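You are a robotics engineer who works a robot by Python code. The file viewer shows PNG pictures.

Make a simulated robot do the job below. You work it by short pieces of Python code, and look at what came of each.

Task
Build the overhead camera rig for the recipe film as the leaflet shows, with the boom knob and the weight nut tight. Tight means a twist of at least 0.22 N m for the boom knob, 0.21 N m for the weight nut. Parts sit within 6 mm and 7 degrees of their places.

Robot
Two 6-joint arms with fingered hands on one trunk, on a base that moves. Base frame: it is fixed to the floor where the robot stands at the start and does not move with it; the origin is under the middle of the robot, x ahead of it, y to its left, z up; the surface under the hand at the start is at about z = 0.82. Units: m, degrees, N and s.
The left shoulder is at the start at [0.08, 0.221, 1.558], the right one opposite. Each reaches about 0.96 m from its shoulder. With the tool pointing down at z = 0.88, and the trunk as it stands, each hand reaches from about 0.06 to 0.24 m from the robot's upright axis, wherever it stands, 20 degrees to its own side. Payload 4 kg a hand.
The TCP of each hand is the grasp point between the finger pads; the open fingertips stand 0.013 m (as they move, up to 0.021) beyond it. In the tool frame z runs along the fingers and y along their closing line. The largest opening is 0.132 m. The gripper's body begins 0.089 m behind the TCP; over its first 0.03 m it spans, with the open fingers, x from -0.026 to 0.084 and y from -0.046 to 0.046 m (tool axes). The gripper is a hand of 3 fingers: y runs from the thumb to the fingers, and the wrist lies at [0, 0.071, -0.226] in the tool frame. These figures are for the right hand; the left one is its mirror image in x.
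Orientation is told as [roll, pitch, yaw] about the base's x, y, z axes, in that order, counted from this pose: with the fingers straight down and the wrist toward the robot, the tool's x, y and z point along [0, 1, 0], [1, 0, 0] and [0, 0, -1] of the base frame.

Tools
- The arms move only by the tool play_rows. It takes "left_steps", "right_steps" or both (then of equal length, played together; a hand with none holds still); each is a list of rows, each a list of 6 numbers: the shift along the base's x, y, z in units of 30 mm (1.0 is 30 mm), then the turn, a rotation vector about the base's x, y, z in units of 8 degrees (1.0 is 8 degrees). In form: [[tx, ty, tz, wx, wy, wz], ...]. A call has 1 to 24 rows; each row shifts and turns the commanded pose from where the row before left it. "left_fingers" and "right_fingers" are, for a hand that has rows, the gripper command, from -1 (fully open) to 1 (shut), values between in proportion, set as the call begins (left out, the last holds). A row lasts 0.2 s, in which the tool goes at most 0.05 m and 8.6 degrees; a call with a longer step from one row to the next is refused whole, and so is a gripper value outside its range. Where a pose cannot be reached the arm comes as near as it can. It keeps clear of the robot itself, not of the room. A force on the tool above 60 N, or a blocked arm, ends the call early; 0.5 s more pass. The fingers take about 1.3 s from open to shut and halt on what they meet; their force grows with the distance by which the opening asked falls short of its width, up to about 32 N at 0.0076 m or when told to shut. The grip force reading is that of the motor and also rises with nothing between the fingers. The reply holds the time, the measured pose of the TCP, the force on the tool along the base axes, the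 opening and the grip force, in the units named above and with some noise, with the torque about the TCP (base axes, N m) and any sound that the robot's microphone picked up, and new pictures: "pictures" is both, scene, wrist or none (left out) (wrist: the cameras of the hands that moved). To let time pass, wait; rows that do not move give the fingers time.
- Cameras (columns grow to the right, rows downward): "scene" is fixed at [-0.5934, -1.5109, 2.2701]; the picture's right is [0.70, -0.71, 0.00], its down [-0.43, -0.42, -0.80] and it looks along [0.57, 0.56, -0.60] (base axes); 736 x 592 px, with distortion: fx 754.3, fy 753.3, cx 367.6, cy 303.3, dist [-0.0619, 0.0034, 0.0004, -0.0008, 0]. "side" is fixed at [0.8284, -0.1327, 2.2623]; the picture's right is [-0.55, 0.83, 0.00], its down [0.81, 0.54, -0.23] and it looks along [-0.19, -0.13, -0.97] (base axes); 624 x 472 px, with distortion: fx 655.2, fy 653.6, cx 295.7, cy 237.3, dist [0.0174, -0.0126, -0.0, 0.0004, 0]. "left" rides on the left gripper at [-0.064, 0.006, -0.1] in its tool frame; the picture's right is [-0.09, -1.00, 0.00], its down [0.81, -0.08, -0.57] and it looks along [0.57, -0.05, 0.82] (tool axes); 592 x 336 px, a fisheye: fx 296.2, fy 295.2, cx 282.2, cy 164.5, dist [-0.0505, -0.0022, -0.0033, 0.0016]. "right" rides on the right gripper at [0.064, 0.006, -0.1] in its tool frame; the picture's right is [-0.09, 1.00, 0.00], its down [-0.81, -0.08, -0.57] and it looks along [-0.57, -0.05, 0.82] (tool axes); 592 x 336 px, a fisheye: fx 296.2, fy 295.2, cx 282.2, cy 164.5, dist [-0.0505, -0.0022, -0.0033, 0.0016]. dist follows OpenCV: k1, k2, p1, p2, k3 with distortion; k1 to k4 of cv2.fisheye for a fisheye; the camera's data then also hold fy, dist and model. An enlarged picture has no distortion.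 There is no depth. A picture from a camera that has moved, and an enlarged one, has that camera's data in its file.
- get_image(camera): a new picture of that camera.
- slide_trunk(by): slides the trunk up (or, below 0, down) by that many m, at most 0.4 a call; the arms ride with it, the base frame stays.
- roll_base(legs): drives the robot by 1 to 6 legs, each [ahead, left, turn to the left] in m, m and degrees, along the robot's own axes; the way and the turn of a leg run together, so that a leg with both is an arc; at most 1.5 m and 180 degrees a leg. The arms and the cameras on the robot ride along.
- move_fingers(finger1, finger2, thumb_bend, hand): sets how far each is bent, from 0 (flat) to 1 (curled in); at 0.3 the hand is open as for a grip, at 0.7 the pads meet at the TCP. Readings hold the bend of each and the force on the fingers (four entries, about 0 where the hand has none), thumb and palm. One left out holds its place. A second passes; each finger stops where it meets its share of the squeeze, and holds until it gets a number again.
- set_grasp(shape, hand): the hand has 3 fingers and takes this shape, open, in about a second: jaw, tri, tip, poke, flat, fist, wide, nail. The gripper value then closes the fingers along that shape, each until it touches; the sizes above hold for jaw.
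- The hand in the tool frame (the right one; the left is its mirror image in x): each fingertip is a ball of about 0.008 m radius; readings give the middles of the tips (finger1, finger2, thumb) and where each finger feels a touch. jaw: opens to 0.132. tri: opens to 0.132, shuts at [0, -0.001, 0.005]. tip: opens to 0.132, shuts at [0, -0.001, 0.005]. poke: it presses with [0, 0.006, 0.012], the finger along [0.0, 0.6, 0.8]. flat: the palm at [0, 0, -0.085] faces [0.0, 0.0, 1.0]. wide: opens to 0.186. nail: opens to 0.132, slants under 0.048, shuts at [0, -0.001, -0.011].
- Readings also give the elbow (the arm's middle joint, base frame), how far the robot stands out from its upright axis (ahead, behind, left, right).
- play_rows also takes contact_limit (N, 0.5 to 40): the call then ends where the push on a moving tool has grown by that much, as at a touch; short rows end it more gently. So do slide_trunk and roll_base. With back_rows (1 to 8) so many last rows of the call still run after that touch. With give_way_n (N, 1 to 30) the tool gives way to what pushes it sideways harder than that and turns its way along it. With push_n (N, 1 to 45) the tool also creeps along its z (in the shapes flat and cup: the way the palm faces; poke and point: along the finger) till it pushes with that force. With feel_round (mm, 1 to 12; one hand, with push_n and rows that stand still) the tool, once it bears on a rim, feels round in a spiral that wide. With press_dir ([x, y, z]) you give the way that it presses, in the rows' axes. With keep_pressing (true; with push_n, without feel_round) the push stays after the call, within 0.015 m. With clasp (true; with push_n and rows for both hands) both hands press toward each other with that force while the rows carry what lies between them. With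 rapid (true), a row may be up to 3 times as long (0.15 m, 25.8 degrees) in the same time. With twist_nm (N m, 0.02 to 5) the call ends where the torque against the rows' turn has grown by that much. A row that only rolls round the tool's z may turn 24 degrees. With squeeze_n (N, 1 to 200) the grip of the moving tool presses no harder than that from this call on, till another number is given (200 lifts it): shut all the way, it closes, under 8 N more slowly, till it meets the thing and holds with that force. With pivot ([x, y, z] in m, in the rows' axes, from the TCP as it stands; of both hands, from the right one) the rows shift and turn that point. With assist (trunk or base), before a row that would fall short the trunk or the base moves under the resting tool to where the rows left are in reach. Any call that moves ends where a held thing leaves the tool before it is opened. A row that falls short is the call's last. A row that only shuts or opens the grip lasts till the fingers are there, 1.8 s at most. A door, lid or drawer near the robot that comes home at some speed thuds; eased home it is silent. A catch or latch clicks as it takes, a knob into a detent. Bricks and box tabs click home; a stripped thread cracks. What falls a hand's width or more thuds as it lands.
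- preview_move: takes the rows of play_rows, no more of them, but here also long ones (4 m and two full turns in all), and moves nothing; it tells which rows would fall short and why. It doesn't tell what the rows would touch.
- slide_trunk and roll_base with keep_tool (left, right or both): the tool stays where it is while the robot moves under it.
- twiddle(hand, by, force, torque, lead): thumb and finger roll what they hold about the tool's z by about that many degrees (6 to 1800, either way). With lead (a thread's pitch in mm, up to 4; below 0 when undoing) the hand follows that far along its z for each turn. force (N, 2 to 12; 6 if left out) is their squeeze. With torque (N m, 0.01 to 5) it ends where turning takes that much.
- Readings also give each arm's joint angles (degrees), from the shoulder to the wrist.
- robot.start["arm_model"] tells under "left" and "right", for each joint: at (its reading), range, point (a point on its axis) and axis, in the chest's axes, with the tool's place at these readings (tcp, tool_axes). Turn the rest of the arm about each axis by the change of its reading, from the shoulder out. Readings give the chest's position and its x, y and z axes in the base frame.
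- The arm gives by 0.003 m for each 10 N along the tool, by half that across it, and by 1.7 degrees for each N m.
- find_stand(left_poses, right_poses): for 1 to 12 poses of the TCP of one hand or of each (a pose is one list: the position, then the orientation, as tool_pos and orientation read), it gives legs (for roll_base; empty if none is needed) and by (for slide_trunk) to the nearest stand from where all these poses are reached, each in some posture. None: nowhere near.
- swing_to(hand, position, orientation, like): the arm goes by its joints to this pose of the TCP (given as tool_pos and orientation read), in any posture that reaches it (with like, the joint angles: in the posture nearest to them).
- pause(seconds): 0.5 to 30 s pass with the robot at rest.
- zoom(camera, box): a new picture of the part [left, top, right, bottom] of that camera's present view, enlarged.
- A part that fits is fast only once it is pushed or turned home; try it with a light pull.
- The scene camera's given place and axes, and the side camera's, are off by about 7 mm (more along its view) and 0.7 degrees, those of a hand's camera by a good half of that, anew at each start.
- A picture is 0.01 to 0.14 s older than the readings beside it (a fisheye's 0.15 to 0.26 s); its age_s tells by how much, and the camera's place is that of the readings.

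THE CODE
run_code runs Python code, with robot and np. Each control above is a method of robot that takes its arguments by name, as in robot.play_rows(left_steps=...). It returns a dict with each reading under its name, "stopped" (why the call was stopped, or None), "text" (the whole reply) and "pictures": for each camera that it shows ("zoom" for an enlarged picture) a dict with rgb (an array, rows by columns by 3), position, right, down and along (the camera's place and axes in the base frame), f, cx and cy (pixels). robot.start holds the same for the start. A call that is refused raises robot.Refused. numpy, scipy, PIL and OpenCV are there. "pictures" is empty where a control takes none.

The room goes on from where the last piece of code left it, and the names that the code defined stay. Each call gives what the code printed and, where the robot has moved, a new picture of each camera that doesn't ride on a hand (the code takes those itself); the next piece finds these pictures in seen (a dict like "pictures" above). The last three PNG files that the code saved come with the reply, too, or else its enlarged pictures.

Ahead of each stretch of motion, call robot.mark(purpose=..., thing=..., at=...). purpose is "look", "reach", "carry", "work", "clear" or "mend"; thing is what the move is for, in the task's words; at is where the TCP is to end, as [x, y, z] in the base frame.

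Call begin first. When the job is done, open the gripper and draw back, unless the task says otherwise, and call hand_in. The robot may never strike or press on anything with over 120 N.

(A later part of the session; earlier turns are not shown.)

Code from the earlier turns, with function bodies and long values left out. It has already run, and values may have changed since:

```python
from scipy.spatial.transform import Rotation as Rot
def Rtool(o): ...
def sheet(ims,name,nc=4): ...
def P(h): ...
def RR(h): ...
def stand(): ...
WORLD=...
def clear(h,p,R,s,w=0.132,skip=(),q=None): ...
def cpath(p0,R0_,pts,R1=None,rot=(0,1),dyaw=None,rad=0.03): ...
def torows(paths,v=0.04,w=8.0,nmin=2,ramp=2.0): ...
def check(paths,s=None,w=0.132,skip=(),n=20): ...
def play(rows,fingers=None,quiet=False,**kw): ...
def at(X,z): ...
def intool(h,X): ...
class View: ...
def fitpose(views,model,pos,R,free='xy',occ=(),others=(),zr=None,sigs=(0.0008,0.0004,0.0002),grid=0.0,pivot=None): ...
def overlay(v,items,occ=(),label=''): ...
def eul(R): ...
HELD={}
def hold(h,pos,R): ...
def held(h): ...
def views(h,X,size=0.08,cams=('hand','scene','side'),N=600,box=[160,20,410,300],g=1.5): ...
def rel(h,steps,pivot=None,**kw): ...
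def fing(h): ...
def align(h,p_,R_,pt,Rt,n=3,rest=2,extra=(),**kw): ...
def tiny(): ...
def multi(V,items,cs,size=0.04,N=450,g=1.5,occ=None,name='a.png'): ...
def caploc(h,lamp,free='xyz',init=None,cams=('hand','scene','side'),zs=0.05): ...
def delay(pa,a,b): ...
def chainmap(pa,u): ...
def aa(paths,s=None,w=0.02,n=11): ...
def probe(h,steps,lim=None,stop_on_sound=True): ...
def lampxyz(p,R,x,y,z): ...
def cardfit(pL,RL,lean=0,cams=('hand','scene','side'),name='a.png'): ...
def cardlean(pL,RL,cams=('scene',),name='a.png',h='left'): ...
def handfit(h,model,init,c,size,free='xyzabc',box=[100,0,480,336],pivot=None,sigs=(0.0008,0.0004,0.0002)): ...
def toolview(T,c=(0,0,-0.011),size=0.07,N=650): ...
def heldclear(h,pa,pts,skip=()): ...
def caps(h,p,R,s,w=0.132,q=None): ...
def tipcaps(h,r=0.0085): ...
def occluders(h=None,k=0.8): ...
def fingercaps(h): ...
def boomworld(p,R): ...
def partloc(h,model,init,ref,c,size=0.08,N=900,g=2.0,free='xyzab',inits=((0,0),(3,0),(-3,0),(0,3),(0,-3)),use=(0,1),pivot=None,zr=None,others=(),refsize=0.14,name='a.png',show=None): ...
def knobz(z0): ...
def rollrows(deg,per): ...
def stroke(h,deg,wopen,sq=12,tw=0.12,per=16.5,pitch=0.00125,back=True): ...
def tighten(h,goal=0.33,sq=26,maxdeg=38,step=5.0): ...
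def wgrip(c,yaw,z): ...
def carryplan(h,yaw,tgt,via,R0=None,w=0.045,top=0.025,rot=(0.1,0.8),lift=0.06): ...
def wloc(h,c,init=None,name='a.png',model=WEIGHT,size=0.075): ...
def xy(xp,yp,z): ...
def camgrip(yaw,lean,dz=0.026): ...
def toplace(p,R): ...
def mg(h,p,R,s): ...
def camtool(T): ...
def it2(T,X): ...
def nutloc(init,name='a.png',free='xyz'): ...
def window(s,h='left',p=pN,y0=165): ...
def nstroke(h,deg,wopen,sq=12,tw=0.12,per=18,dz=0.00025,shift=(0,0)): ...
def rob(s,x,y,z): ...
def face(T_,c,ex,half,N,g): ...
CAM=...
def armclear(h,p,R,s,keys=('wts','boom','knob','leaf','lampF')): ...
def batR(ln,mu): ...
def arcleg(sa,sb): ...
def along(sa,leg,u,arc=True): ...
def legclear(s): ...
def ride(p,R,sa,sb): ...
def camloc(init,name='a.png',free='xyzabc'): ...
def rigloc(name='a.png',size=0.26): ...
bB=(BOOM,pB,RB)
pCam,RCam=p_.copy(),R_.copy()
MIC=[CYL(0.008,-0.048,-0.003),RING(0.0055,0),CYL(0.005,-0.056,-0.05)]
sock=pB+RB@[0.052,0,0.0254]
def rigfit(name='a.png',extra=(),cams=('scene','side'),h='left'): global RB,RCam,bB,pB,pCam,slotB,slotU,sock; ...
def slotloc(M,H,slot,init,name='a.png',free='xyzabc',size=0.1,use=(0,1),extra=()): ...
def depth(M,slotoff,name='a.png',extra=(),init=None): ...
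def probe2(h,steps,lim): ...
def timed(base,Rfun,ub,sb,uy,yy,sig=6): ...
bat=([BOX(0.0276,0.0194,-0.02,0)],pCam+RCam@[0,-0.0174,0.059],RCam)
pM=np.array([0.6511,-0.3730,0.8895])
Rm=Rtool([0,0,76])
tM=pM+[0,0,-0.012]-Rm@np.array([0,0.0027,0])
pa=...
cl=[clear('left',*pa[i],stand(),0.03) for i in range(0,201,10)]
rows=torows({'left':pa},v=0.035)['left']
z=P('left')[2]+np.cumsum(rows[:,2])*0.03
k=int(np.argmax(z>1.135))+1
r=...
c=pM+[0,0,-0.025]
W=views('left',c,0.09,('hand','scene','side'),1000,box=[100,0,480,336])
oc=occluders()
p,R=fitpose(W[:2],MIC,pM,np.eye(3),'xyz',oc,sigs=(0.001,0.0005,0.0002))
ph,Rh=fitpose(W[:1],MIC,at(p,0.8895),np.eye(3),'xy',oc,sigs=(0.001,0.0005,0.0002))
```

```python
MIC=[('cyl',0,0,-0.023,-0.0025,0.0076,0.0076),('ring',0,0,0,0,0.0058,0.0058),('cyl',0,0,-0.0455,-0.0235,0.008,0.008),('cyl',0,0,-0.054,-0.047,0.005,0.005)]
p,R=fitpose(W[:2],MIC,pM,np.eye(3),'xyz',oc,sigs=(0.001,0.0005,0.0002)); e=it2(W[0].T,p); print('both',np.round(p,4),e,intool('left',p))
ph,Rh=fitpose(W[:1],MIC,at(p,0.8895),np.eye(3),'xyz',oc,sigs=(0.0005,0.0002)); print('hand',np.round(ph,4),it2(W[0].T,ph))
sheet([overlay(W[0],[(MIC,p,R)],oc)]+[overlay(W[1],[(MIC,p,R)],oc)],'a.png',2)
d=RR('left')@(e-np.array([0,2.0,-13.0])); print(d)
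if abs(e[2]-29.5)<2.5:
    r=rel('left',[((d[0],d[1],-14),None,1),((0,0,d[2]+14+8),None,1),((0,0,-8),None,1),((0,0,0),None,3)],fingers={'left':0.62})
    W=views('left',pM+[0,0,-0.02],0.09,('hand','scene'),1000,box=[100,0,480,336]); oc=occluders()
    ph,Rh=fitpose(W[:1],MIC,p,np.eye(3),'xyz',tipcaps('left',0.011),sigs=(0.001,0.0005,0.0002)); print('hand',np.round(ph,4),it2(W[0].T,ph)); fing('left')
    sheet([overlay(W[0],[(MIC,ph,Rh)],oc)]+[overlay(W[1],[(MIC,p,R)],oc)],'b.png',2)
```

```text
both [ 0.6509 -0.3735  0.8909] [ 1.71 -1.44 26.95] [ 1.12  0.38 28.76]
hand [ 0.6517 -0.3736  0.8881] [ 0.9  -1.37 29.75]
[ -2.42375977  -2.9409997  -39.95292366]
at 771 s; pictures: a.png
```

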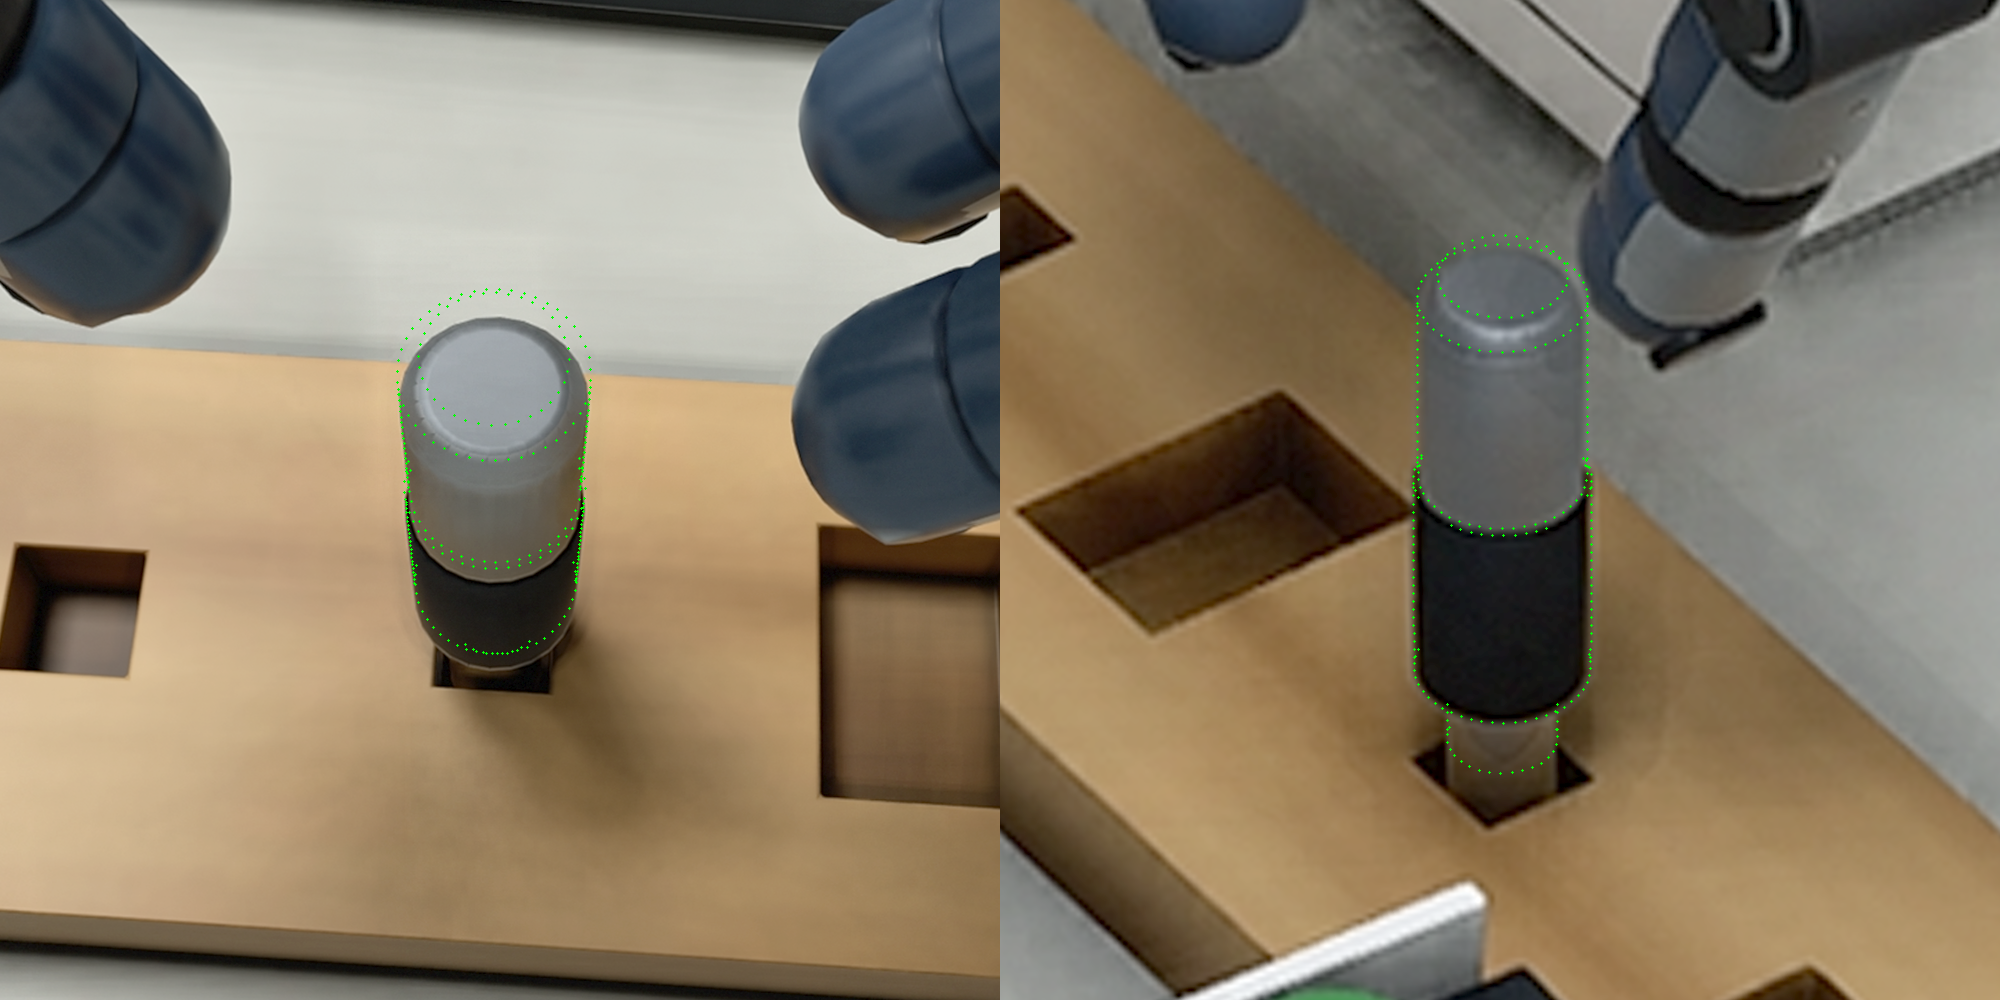

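```python
MIC=[('cyl',0,0,-0.022,-0.0025,0.0075,0.0075),('ring',0,0,0,0,0.0058,0.0058),('cyl',0,0,-0.0445,-0.0225,0.008,0.008),('cyl',0,0,-0.053,-0.046,0.005,0.005)]
ph,Rh=fitpose(W[:1],MIC,ph,np.eye(3),'xyz',oc,sigs=(0.0005,0.0002)); e=it2(W[0].T,ph); print('hand',np.round(ph,4),e)
e=(e+np.array([0.9,-1.37,29.75]))/2
d=RR('left')@(e-np.array([0,2.2,-11.0])); print(d)
r=rel('left',[((d[0],d[1],-14),None,1),((0,0,d[2]+14+8),None,1),((0,0,-8),None,1),((0,0,0),None,3)],fingers={'left':0.62})
W=views('left',pM+[0,0,-0.02],0.09,('hand','scene'),1000,box=[100,0,480,336]); oc=occluders()
ph,Rh=fitpose(W[:1],MIC,ph,np.eye(3),'xyz',tipcaps('left',0.011),sigs=(0.001,0.0005,0.0002)); print('hand',np.round(ph,4),it2(W[0].T,ph)); fing('left')
sheet([overlay(W[0],[(MIC,ph,Rh)],tipcaps('left',0.009))]+[overlay(W[1],[(MIC,pM,R)],oc)],'b.png',2)
```

```text
hand [ 0.6525 -0.3737  0.8894] [ 0.07 -1.29 28.44]
[ -1.25667673  -3.32474141 -40.09578542]
t 771.8 stopped None
 left [0.6486, -0.3781, 0.8797] [-0.1, 0.0, 76.0] F[-0.1, -0.4, -0.8] T[-0.03, 0.01, 0.0] w 0.0250 g 0.1
 left_mean force: [0.1, -0.28, 0.04] | right_mean force: [0.21, -0.38, -0.26] | left joints allow a turn about the tool's z of: [30.0, -30.0]
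hand [ 0.6497 -0.3739  0.89  ] [ -0.68   3.59 -10.27]
  tips [[-0.0122, 0.0196, 0.0046], [0.0125, 0.0192, 0.0047], [-0.0002, -0.0212, 0.0028]] forces [0.0, 0.0, 0.0, 0.0, 0.1, 0.1] bend [0.63, 0.63, 0.62]
at 772 s; pictures: scene, side, b.png
```

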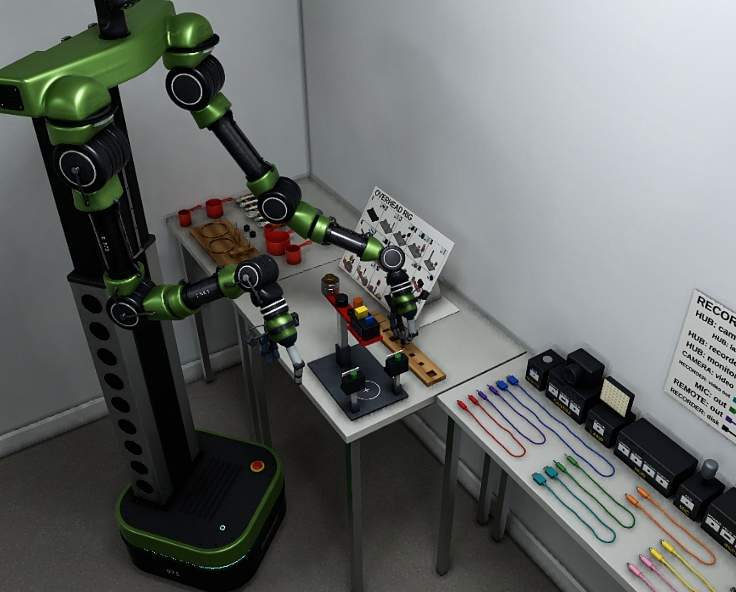

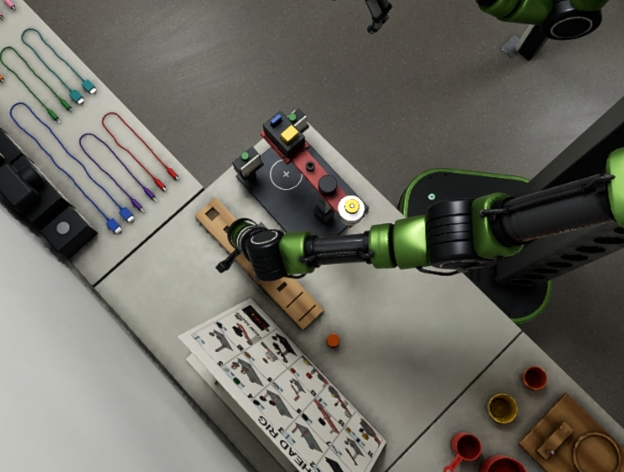

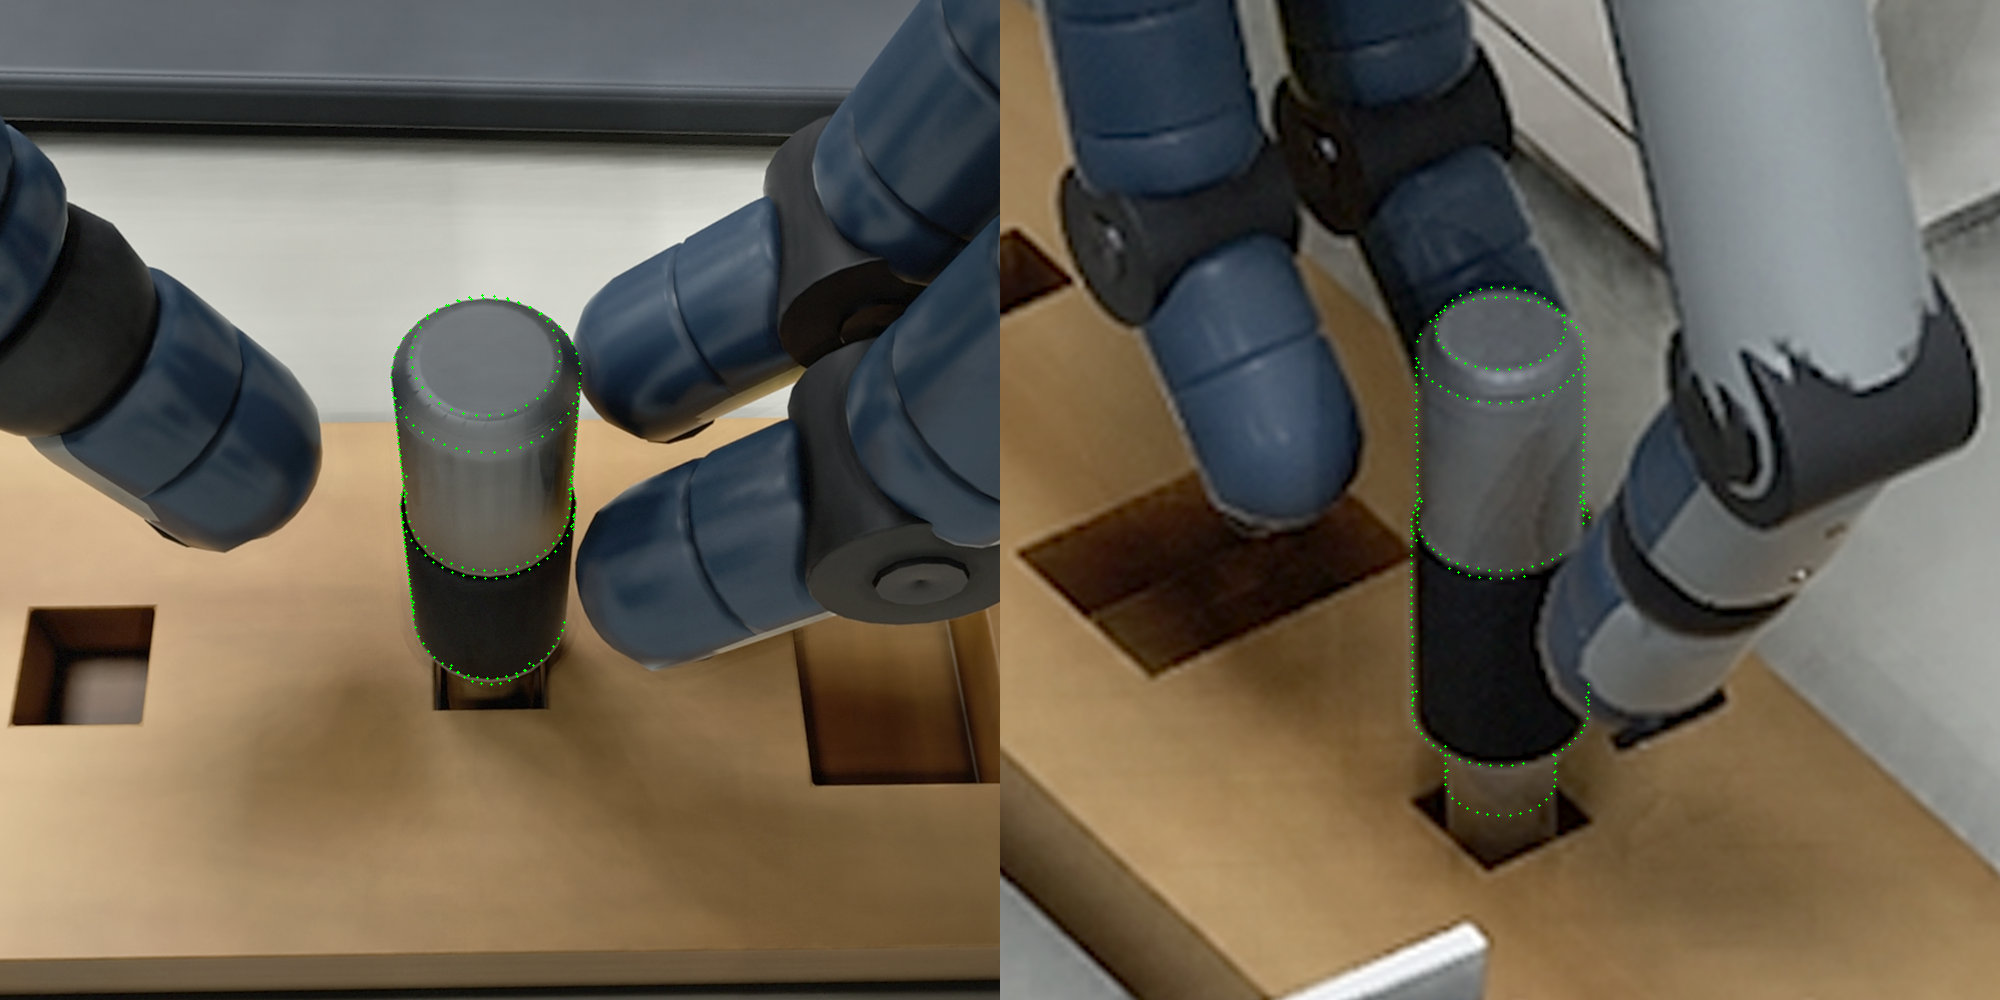

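```python
d=RR('left')@np.array([-0.5,1.4,0.5])
r=rel('left',[(d,None,1),((0,0,0),None,4)],fingers={'left':1},squeeze_n=5); fing('left')
W=views('left',pM+[0,0,-0.02],0.09,('hand','scene'),1000,box=[100,0,480,336]); oc=tipcaps('left',0.011)
ph,Rh=fitpose(W,MIC,ph,np.eye(3),'xyzab',oc,sigs=(0.001,0.0005,0.0002)); print('hand',np.round(ph,4),eul(Rh),it2(W[0].T,ph))
sheet([overlay(v,[(MIC,ph,Rh)],tipcaps('left',0.009)) for v in W],'b.png',2)
```

```text
t 773.3 stopped None
 left [0.65, -0.377, 0.8779] [-0.1, 0.0, 76.0] F[1.1, -0.4, 0.9] T[0.03, -0.01, 0.01] w 0.0069 g 5.2
 left_mean force: [-0.04, 0.2, 0.2] | left_touch: [[-0.0062, 0.0084, 0.0048], [0.0065, 0.0075, 0.0047], [-0.0007, -0.0027, 0.0038]] | right_mean force: [0.01, 0.07, 0.01] | left joints allow a turn about the tool's z of: [30.0, -40.0]
  tips [[-0.0127, 0.0127, 0.0055], [0.0122, 0.0112, 0.0051], [-0.0006, -0.0092, 0.0043]] forces [2.3, 1.8, 0.1, 0.1, 3.7, 0.0] bend [0.67, 0.68, 0.68]
hand [ 0.6521 -0.3727  0.8903] [-0.4  1.4  0. ] [ -0.74   4.6  -12.45]
at 773 s; pictures: scene, side, b.png
```

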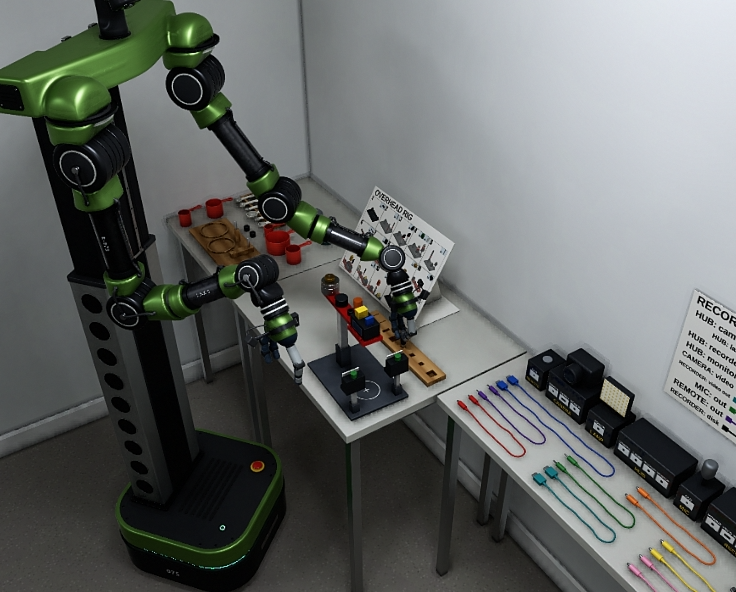

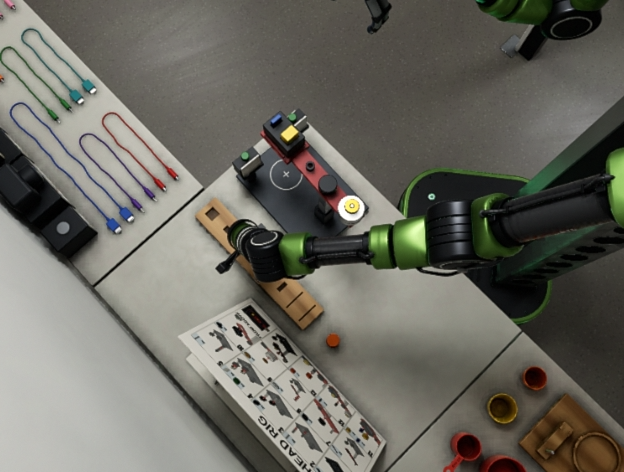

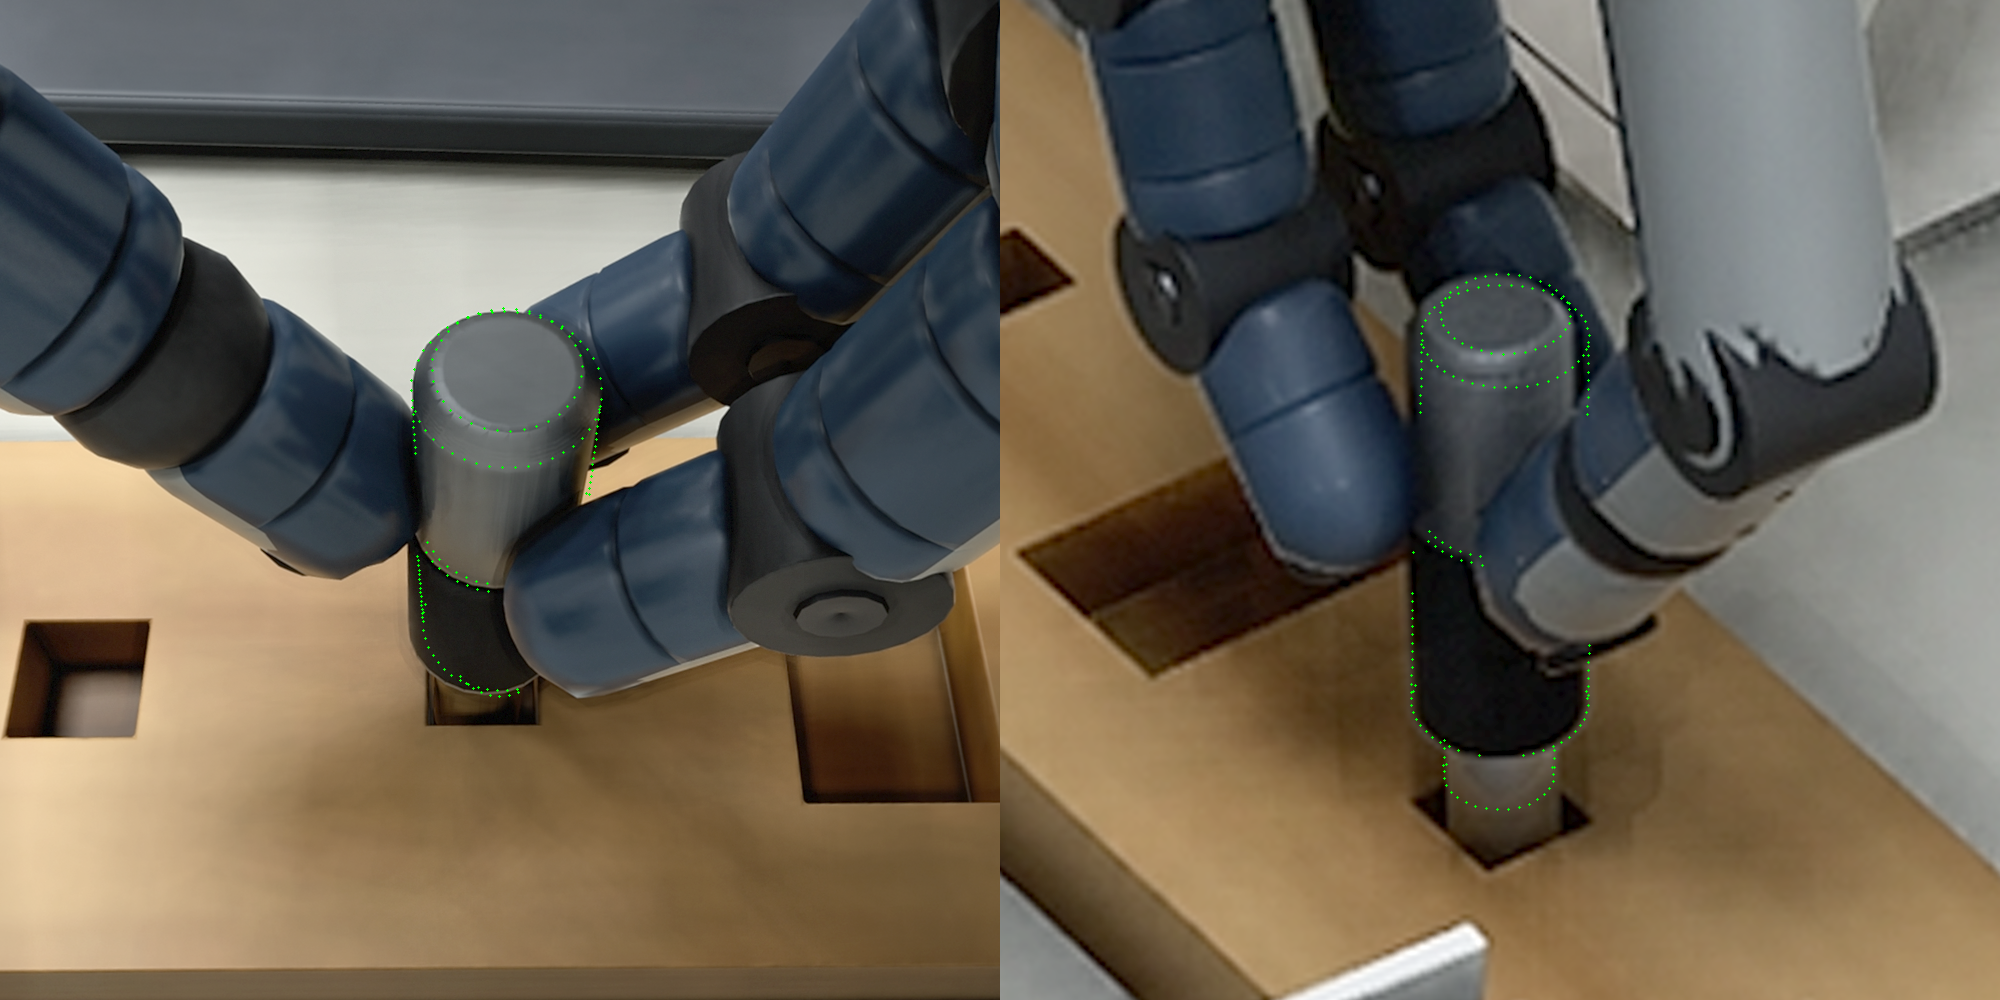

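```python
hold('left',ph,Rh); HELD['left']=(np.array([-0.0005,0.0046,-0.0124]),HELD['left'][1])
WORLD.pop('mic',None)
LM=0.070
pa,t=carryplan('left',76,sock+[0,0,LM+0.015],[np.array([0.60,-0.368,1.12]),at(sock,sock[2]+LM+0.03)+[0.045,-0.008,0]],R0=np.eye(3),w=0.01,top=0.012,lift=0.07)
pts=np.array([[0,0,z] for z in np.linspace(-LM,0,8)]); print([(a[0][0],a[0][1][:4],a[2]) for a in heldclear('left',pa,pts,skip=('rack',))][::3]); print(t)
rows=torows({'left':pa},v=0.035)['left']; print(np.round(P('left')+np.cumsum(rows[:,:3],0)*0.03,3)); tiny()
```

```text
[(0.032, 'tip', 'rack'), (0.052, 'tip', 'rack'), (0.07, 'for', 'wts'), (0.076, 'for', 'wts'), (0.082, 'for', 'wts'), (0.089, 'for', 'wts'), (0.095, 'for', 'wts'), (0.102, 'for', 'wts'), (0.108, 'for', 'wts'), (0.11, 'tip', 'knob'), (0.105, 'tip', 'knob'), (0.099, 'tip', 'knob'), (0.094, 'tip', 'knob'), (0.089, 'tip', 'knob'), (0.084, 'tip', 'knob'), (0.08, 'tip', 'knob'), (0.072, 'tip', 'bat'), (0.061, 'tip', 'bat'), (0.052, 'tip', 'bat'), (0.043, 'tip', 'bat'), (0.032, 'tip', 'bat')]
left clear (0.032, 'tip', 'rack', 0) margin 11.4 Dmax 0.698 zmin 0.878 maxjump 8.0 end [-14.   8. 111.  16. -83. 156.]
arm-arm 0.194
[(0.092, 'leaf', 0.82), (0.096, 'leaf', 0.844), (0.105, 'leaf', 0.867), (0.116, 'leaf', 0.891), (0.13, 'leaf', 0.914), (0.144, 'leaf', 0.937), (0.144, 'boom', 0.959), (0.136, 'knob', 0.982), (0.13, 'knob', 1.004), (0.121, 'knob', 1.026), (0.11, 'boom', 1.047), (0.095, 'knob', 1.065), (0.079, 'knob', 1.078), (0.063, 'knob', 1.087), (0.052, 'knob', 1.093), (0.04, 'boom', 1.093), (0.028, 'boom', 1.085)]
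[ 0.46607971 -0.35526498  1.12912538]
[[ 0.65  -0.377  0.892]
 [ 0.65  -0.377  0.919]
 [ 0.646 -0.376  0.953]
 [ 0.639 -0.375  0.987]
 [ 0.629 -0.373  1.02 ]
 [ 0.619 -0.371  1.053]
 [ 0.607 -0.37   1.085]
 [ 0.589 -0.367  1.114]
 [ 0.562 -0.364  1.135]
 [ 0.53  -0.361  1.147]
 [ 0.496 -0.358  1.15 ]
 [ 0.47  -0.356  1.142]
 [ 0.466 -0.355  1.129]]
at 773 s; pictures: t.png
```

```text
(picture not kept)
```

```python
robot.mark(purpose='carry',thing='microphone to its socket on the boom',at=(t-[0,0,0.028]).tolist())
rows=torows({'left':pa},v=0.03,ramp=3.0)['left']
r=play({'left':np.vstack([rows,np.zeros((3,6))])},squeeze_n=7); fing('left')
MICF=MIC[:3]+[('cyl',0,0,-0.068,-0.046,0.005,0.005)]
c=sock+[0,0,0.04]; W=views('left',c,0.11,('hand','scene','side'),1000,box=[80,0,500,336],g=2.0); oc=tipcaps('left',0.011)
p0,R0=held('left')
sheet([overlay(v,[(MICF,p0,R0),bB],oc) for v in W[:2]],'a.png',2)
```

```text
t 777.2 stopped None
 left [0.4658, -0.3548, 1.1317] [-1.1, -0.8, 76.1] F[0.7, 0.4, -0.9] T[0.0, 0.0, 0.01] w 0.0062 g 7.1
 left_mean force: [0.46, -0.44, -0.26] | left_touch: [[-0.0071, 0.0083, 0.0042], [0.0047, 0.0077, 0.0054], [-0.0013, -0.0023, 0.0037]] | right_mean force: [-0.06, 0.11, -0.14] | left joints allow a turn about the tool's z of: [60.0, -10.0]
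  tips [[-0.0125, 0.012, 0.0049], [0.0129, 0.0095, 0.0052], [0.0004, -0.0098, 0.0026]] forces [4.7, 2.6, 0.0, 0.0, 5.9, 0.0] bend [0.68, 0.69, 0.69]
at 777 s; pictures: scene, side, a.png
```

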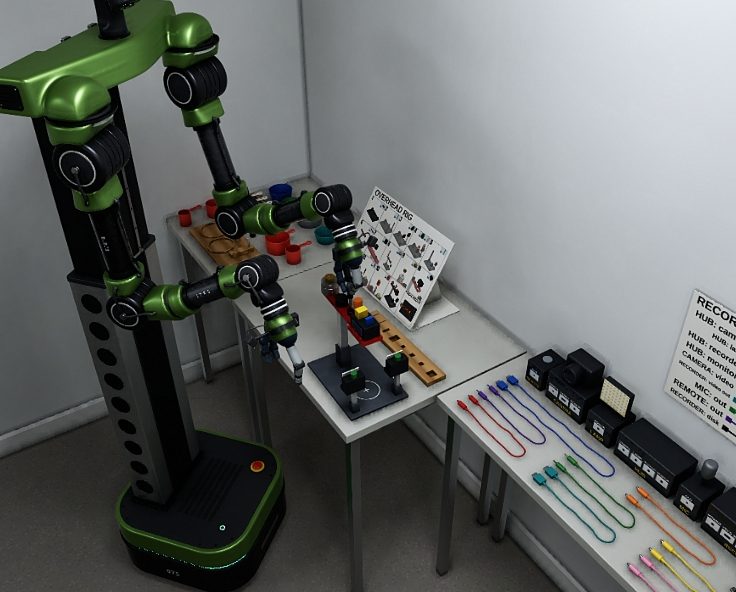

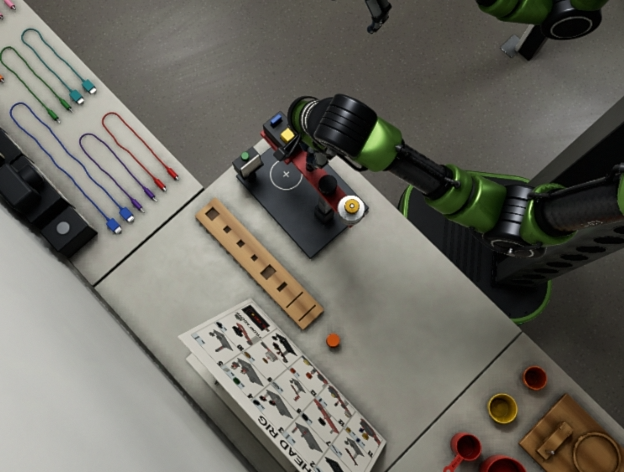

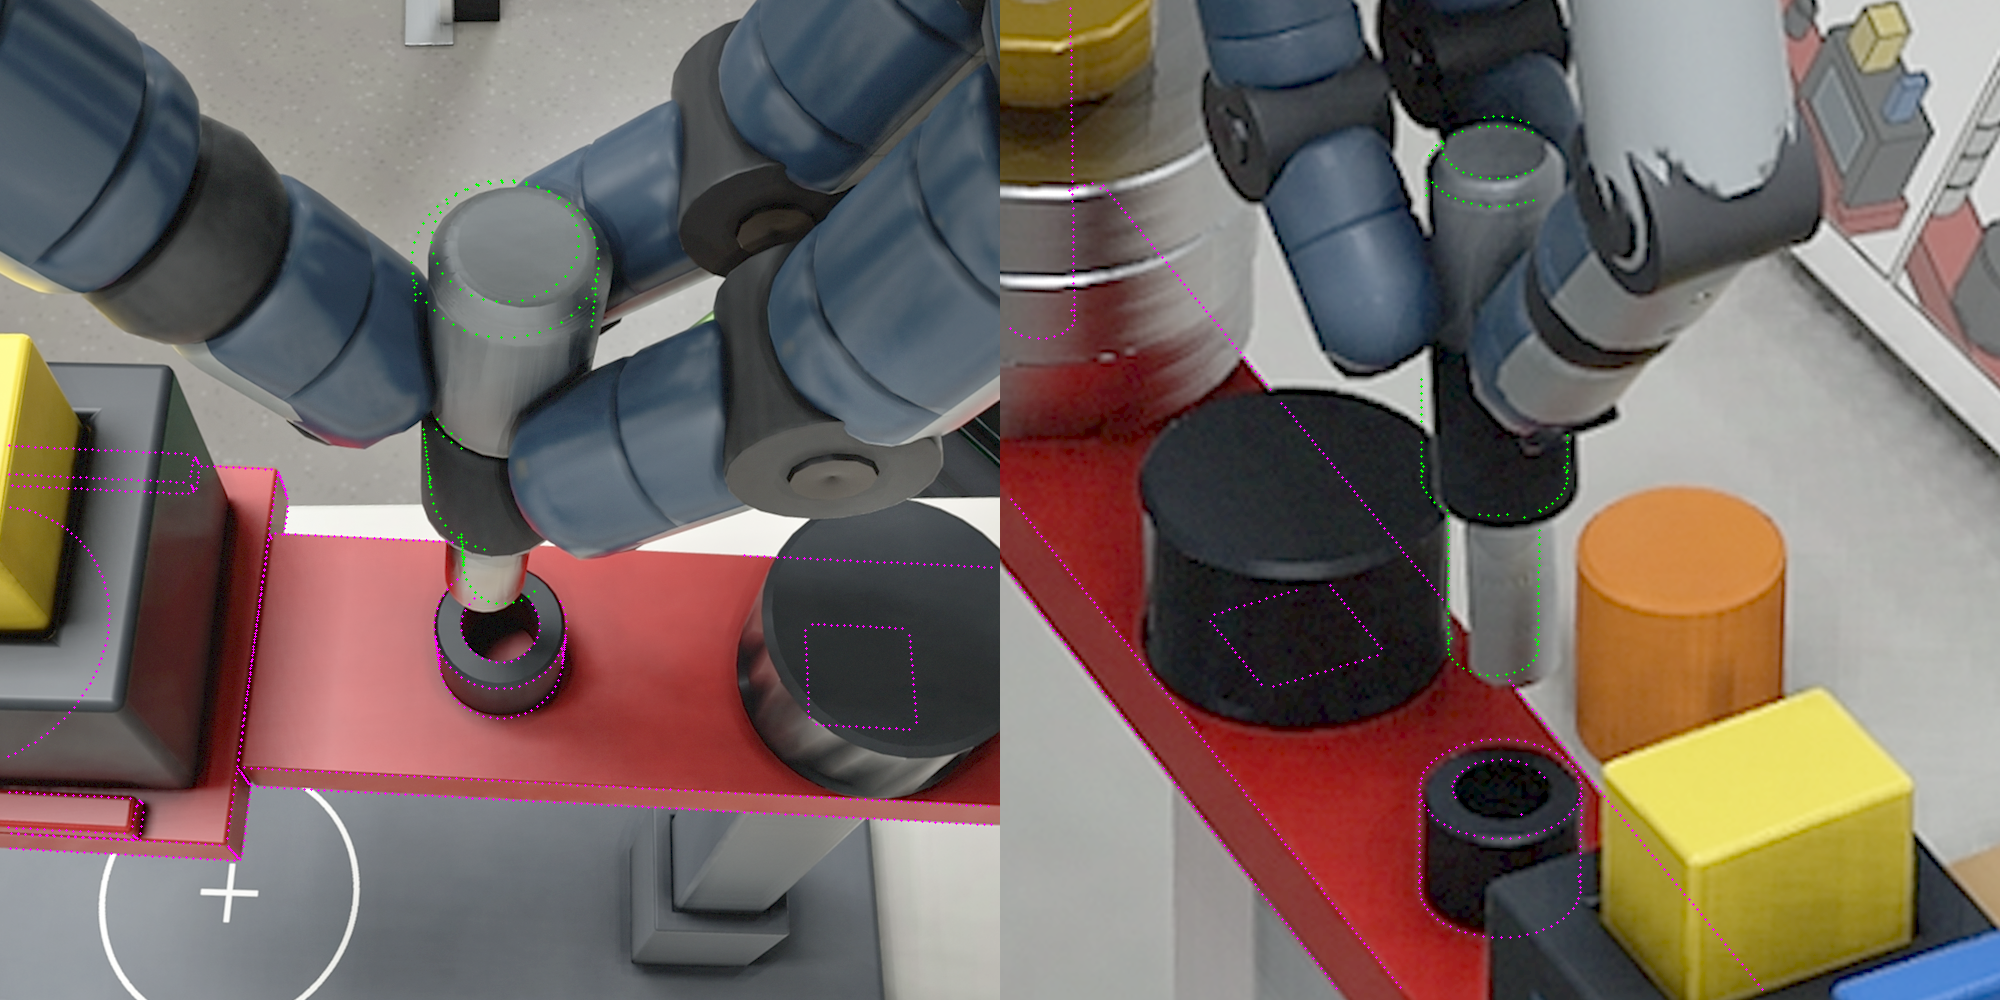

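```python
SOCK=[('cyl',0,0,-0.0135,-0.0005,0.009,0.009),('ring',0,0,0,0,0.0054,0.0054)]
def micloc(W,init,name='a.png',L=0.068,free='xyzab'):
    global sk
    oc=tipcaps('left',0.011); oth=[(MICF,)+tuple(init),(CAM,pCam,RCam),bat]
    S=[View(w.T,sock,0.05,900,2.4) for w in W[:2]]
    sk,_=fitpose(S[1:],SOCK,sock,np.eye(3),'xz',oc,oth,sigs=(0.0005,0.0002)) 
    sh=fitpose(S[:1],SOCK,sk,np.eye(3),'xy',oc,oth,sigs=(0.0008,0.0004,0.0002))[0]
    print('socket',np.round((sk-sock)*1000,2),'hand sees it off by',np.round((sh-sk)*1000,2))
    W[0].p['position']=np.asarray(View(W[0].T,sock,0.05,100).p['position'])-(sh-sk)
    p,R=fitpose(W[:2],MICF,init[0],init[1],free,oc,[(SOCK,sk,np.eye(3)),(CAM,pCam,RCam),bat],sigs=(0.0015,0.0008,0.0004,0.0002),pivot=(0,0,-0.02))
    b=p+R@[0,0,-L]; print('top',np.round((p-sk)*1000,2),'bottom',np.round((b-sk)*1000,2),'tilt',eul(R))
    multi(W[:2],[(MICF,p,R),(SOCK,sk,np.eye(3))],[sk+[0,0,(p[2]-sk[2])/2]],0.085,1000,2.0,occ=tipcaps('left',0.009),name=name); return p,R
p_,R_=micloc(W,(p0,R0))
```

```text
socket [ 0.48  0.   -0.6 ] hand sees it off by [-0.94  0.01  0.  ]
top [8.000e-02 1.830e+00 8.674e+01] bottom [-0.02 -1.83 18.83] tilt [-3.1  0.1  0.1]
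at 777 s; pictures: a.png
```

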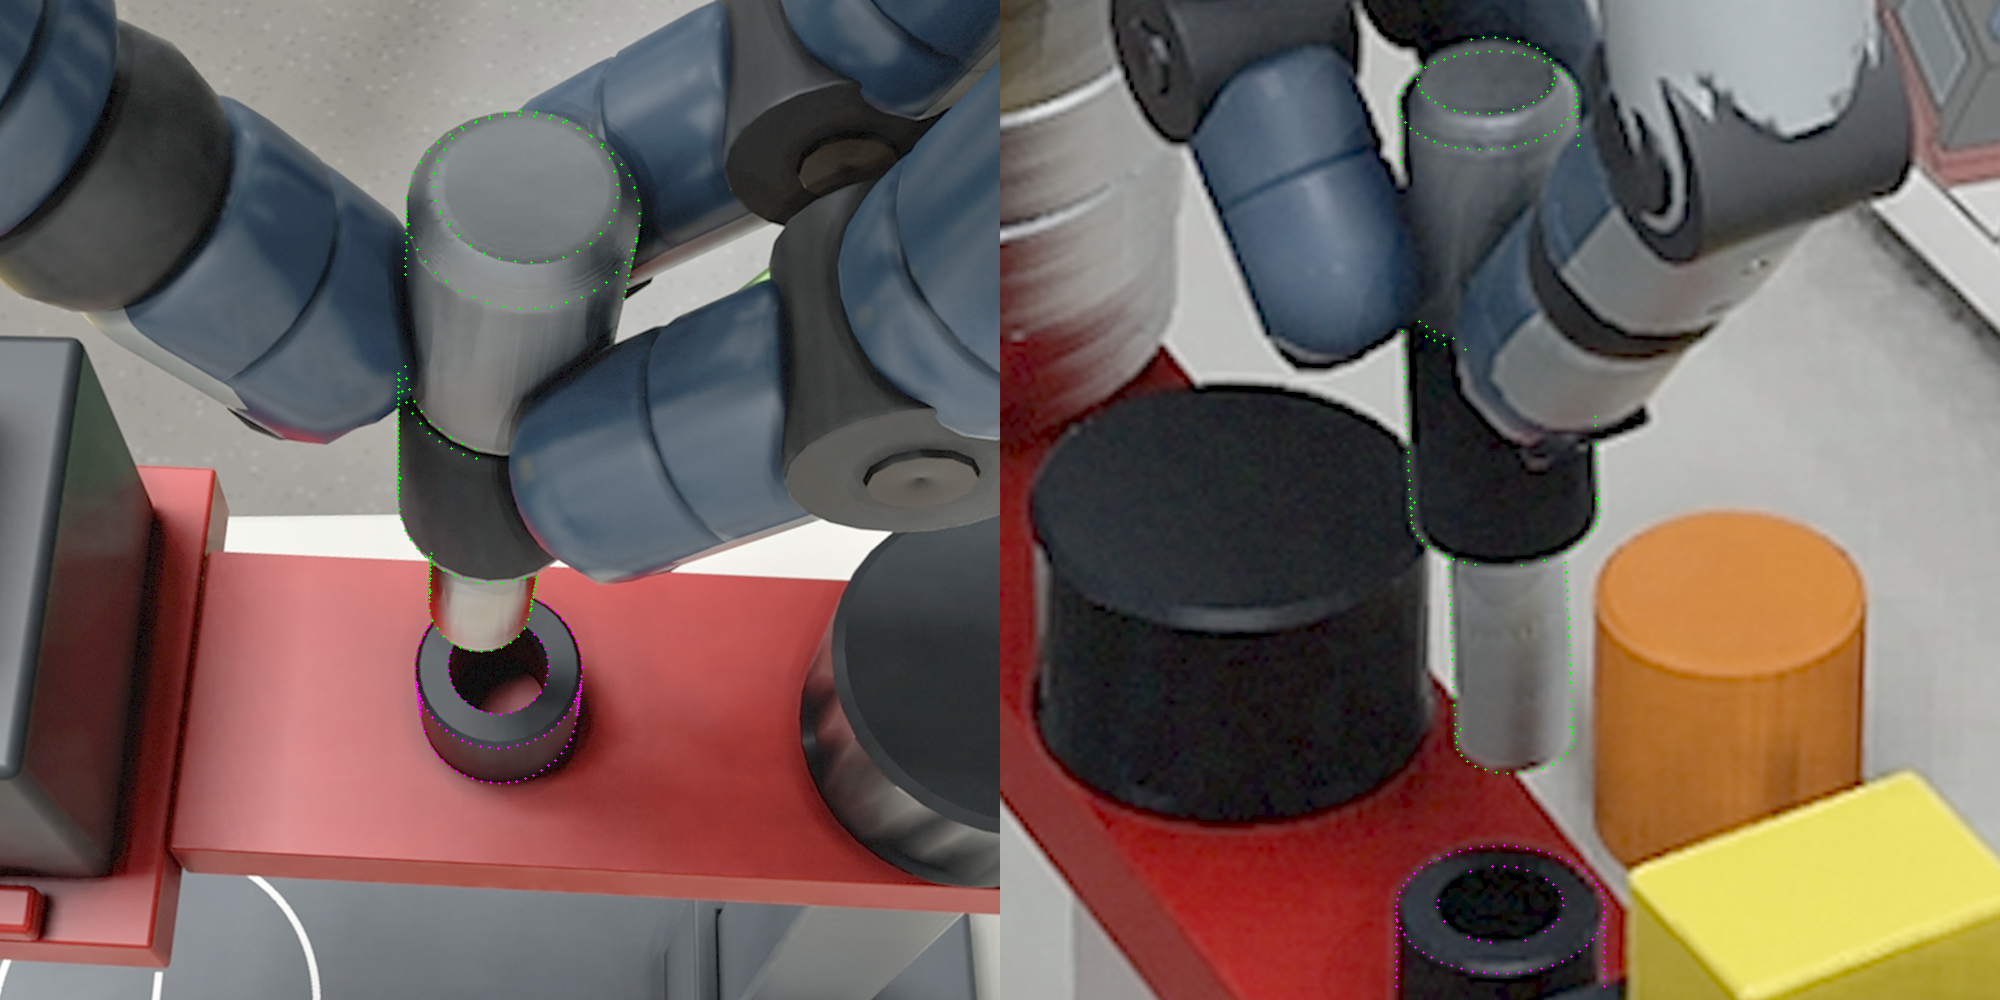

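```python
Rt=Rot.from_rotvec(np.radians([0,0,eul(R_)[2]])).as_matrix()
r=align('left',p_+R_@np.array([0,0,-0.068]),R_,sk+[0,0,0.003],Rt,n=3,rest=3)
c=sock+[0,0,0.035]; W=views('left',c,0.11,('hand','scene'),1000,box=[80,0,500,336],g=2.0)
p_,R_=micloc(W,(sk+[0,0,0.071],np.eye(3)))
```

```text
t 778.8 stopped None
 left [0.4656, -0.3562, 1.1159] [-0.6, -3.8, 75.9] F[-0.4, 0.4, 0.3] T[0.03, 0.0, 0.04] w 0.0062 g 6.9
 left_mean force: [-0.34, -0.04, -0.79] | left_touch: [[-0.0068, 0.0084, 0.0045], [0.0055, 0.0079, 0.0047], [-0.001, -0.0031, 0.0037]] | right_mean force: [-0.11, -0.03, 0.01] | left joints allow a turn about the tool's z of: [60.0, -10.0]
socket [ 0.38  0.   -0.5 ] hand sees it off by [0.21 0.98 0.  ]
top [ 1.900e-01 -3.000e-02  7.027e+01] bottom [-0.23 -0.1   2.27] tilt [-0.1  0.3 -0. ]
at 779 s; pictures: scene, side, a.png
```

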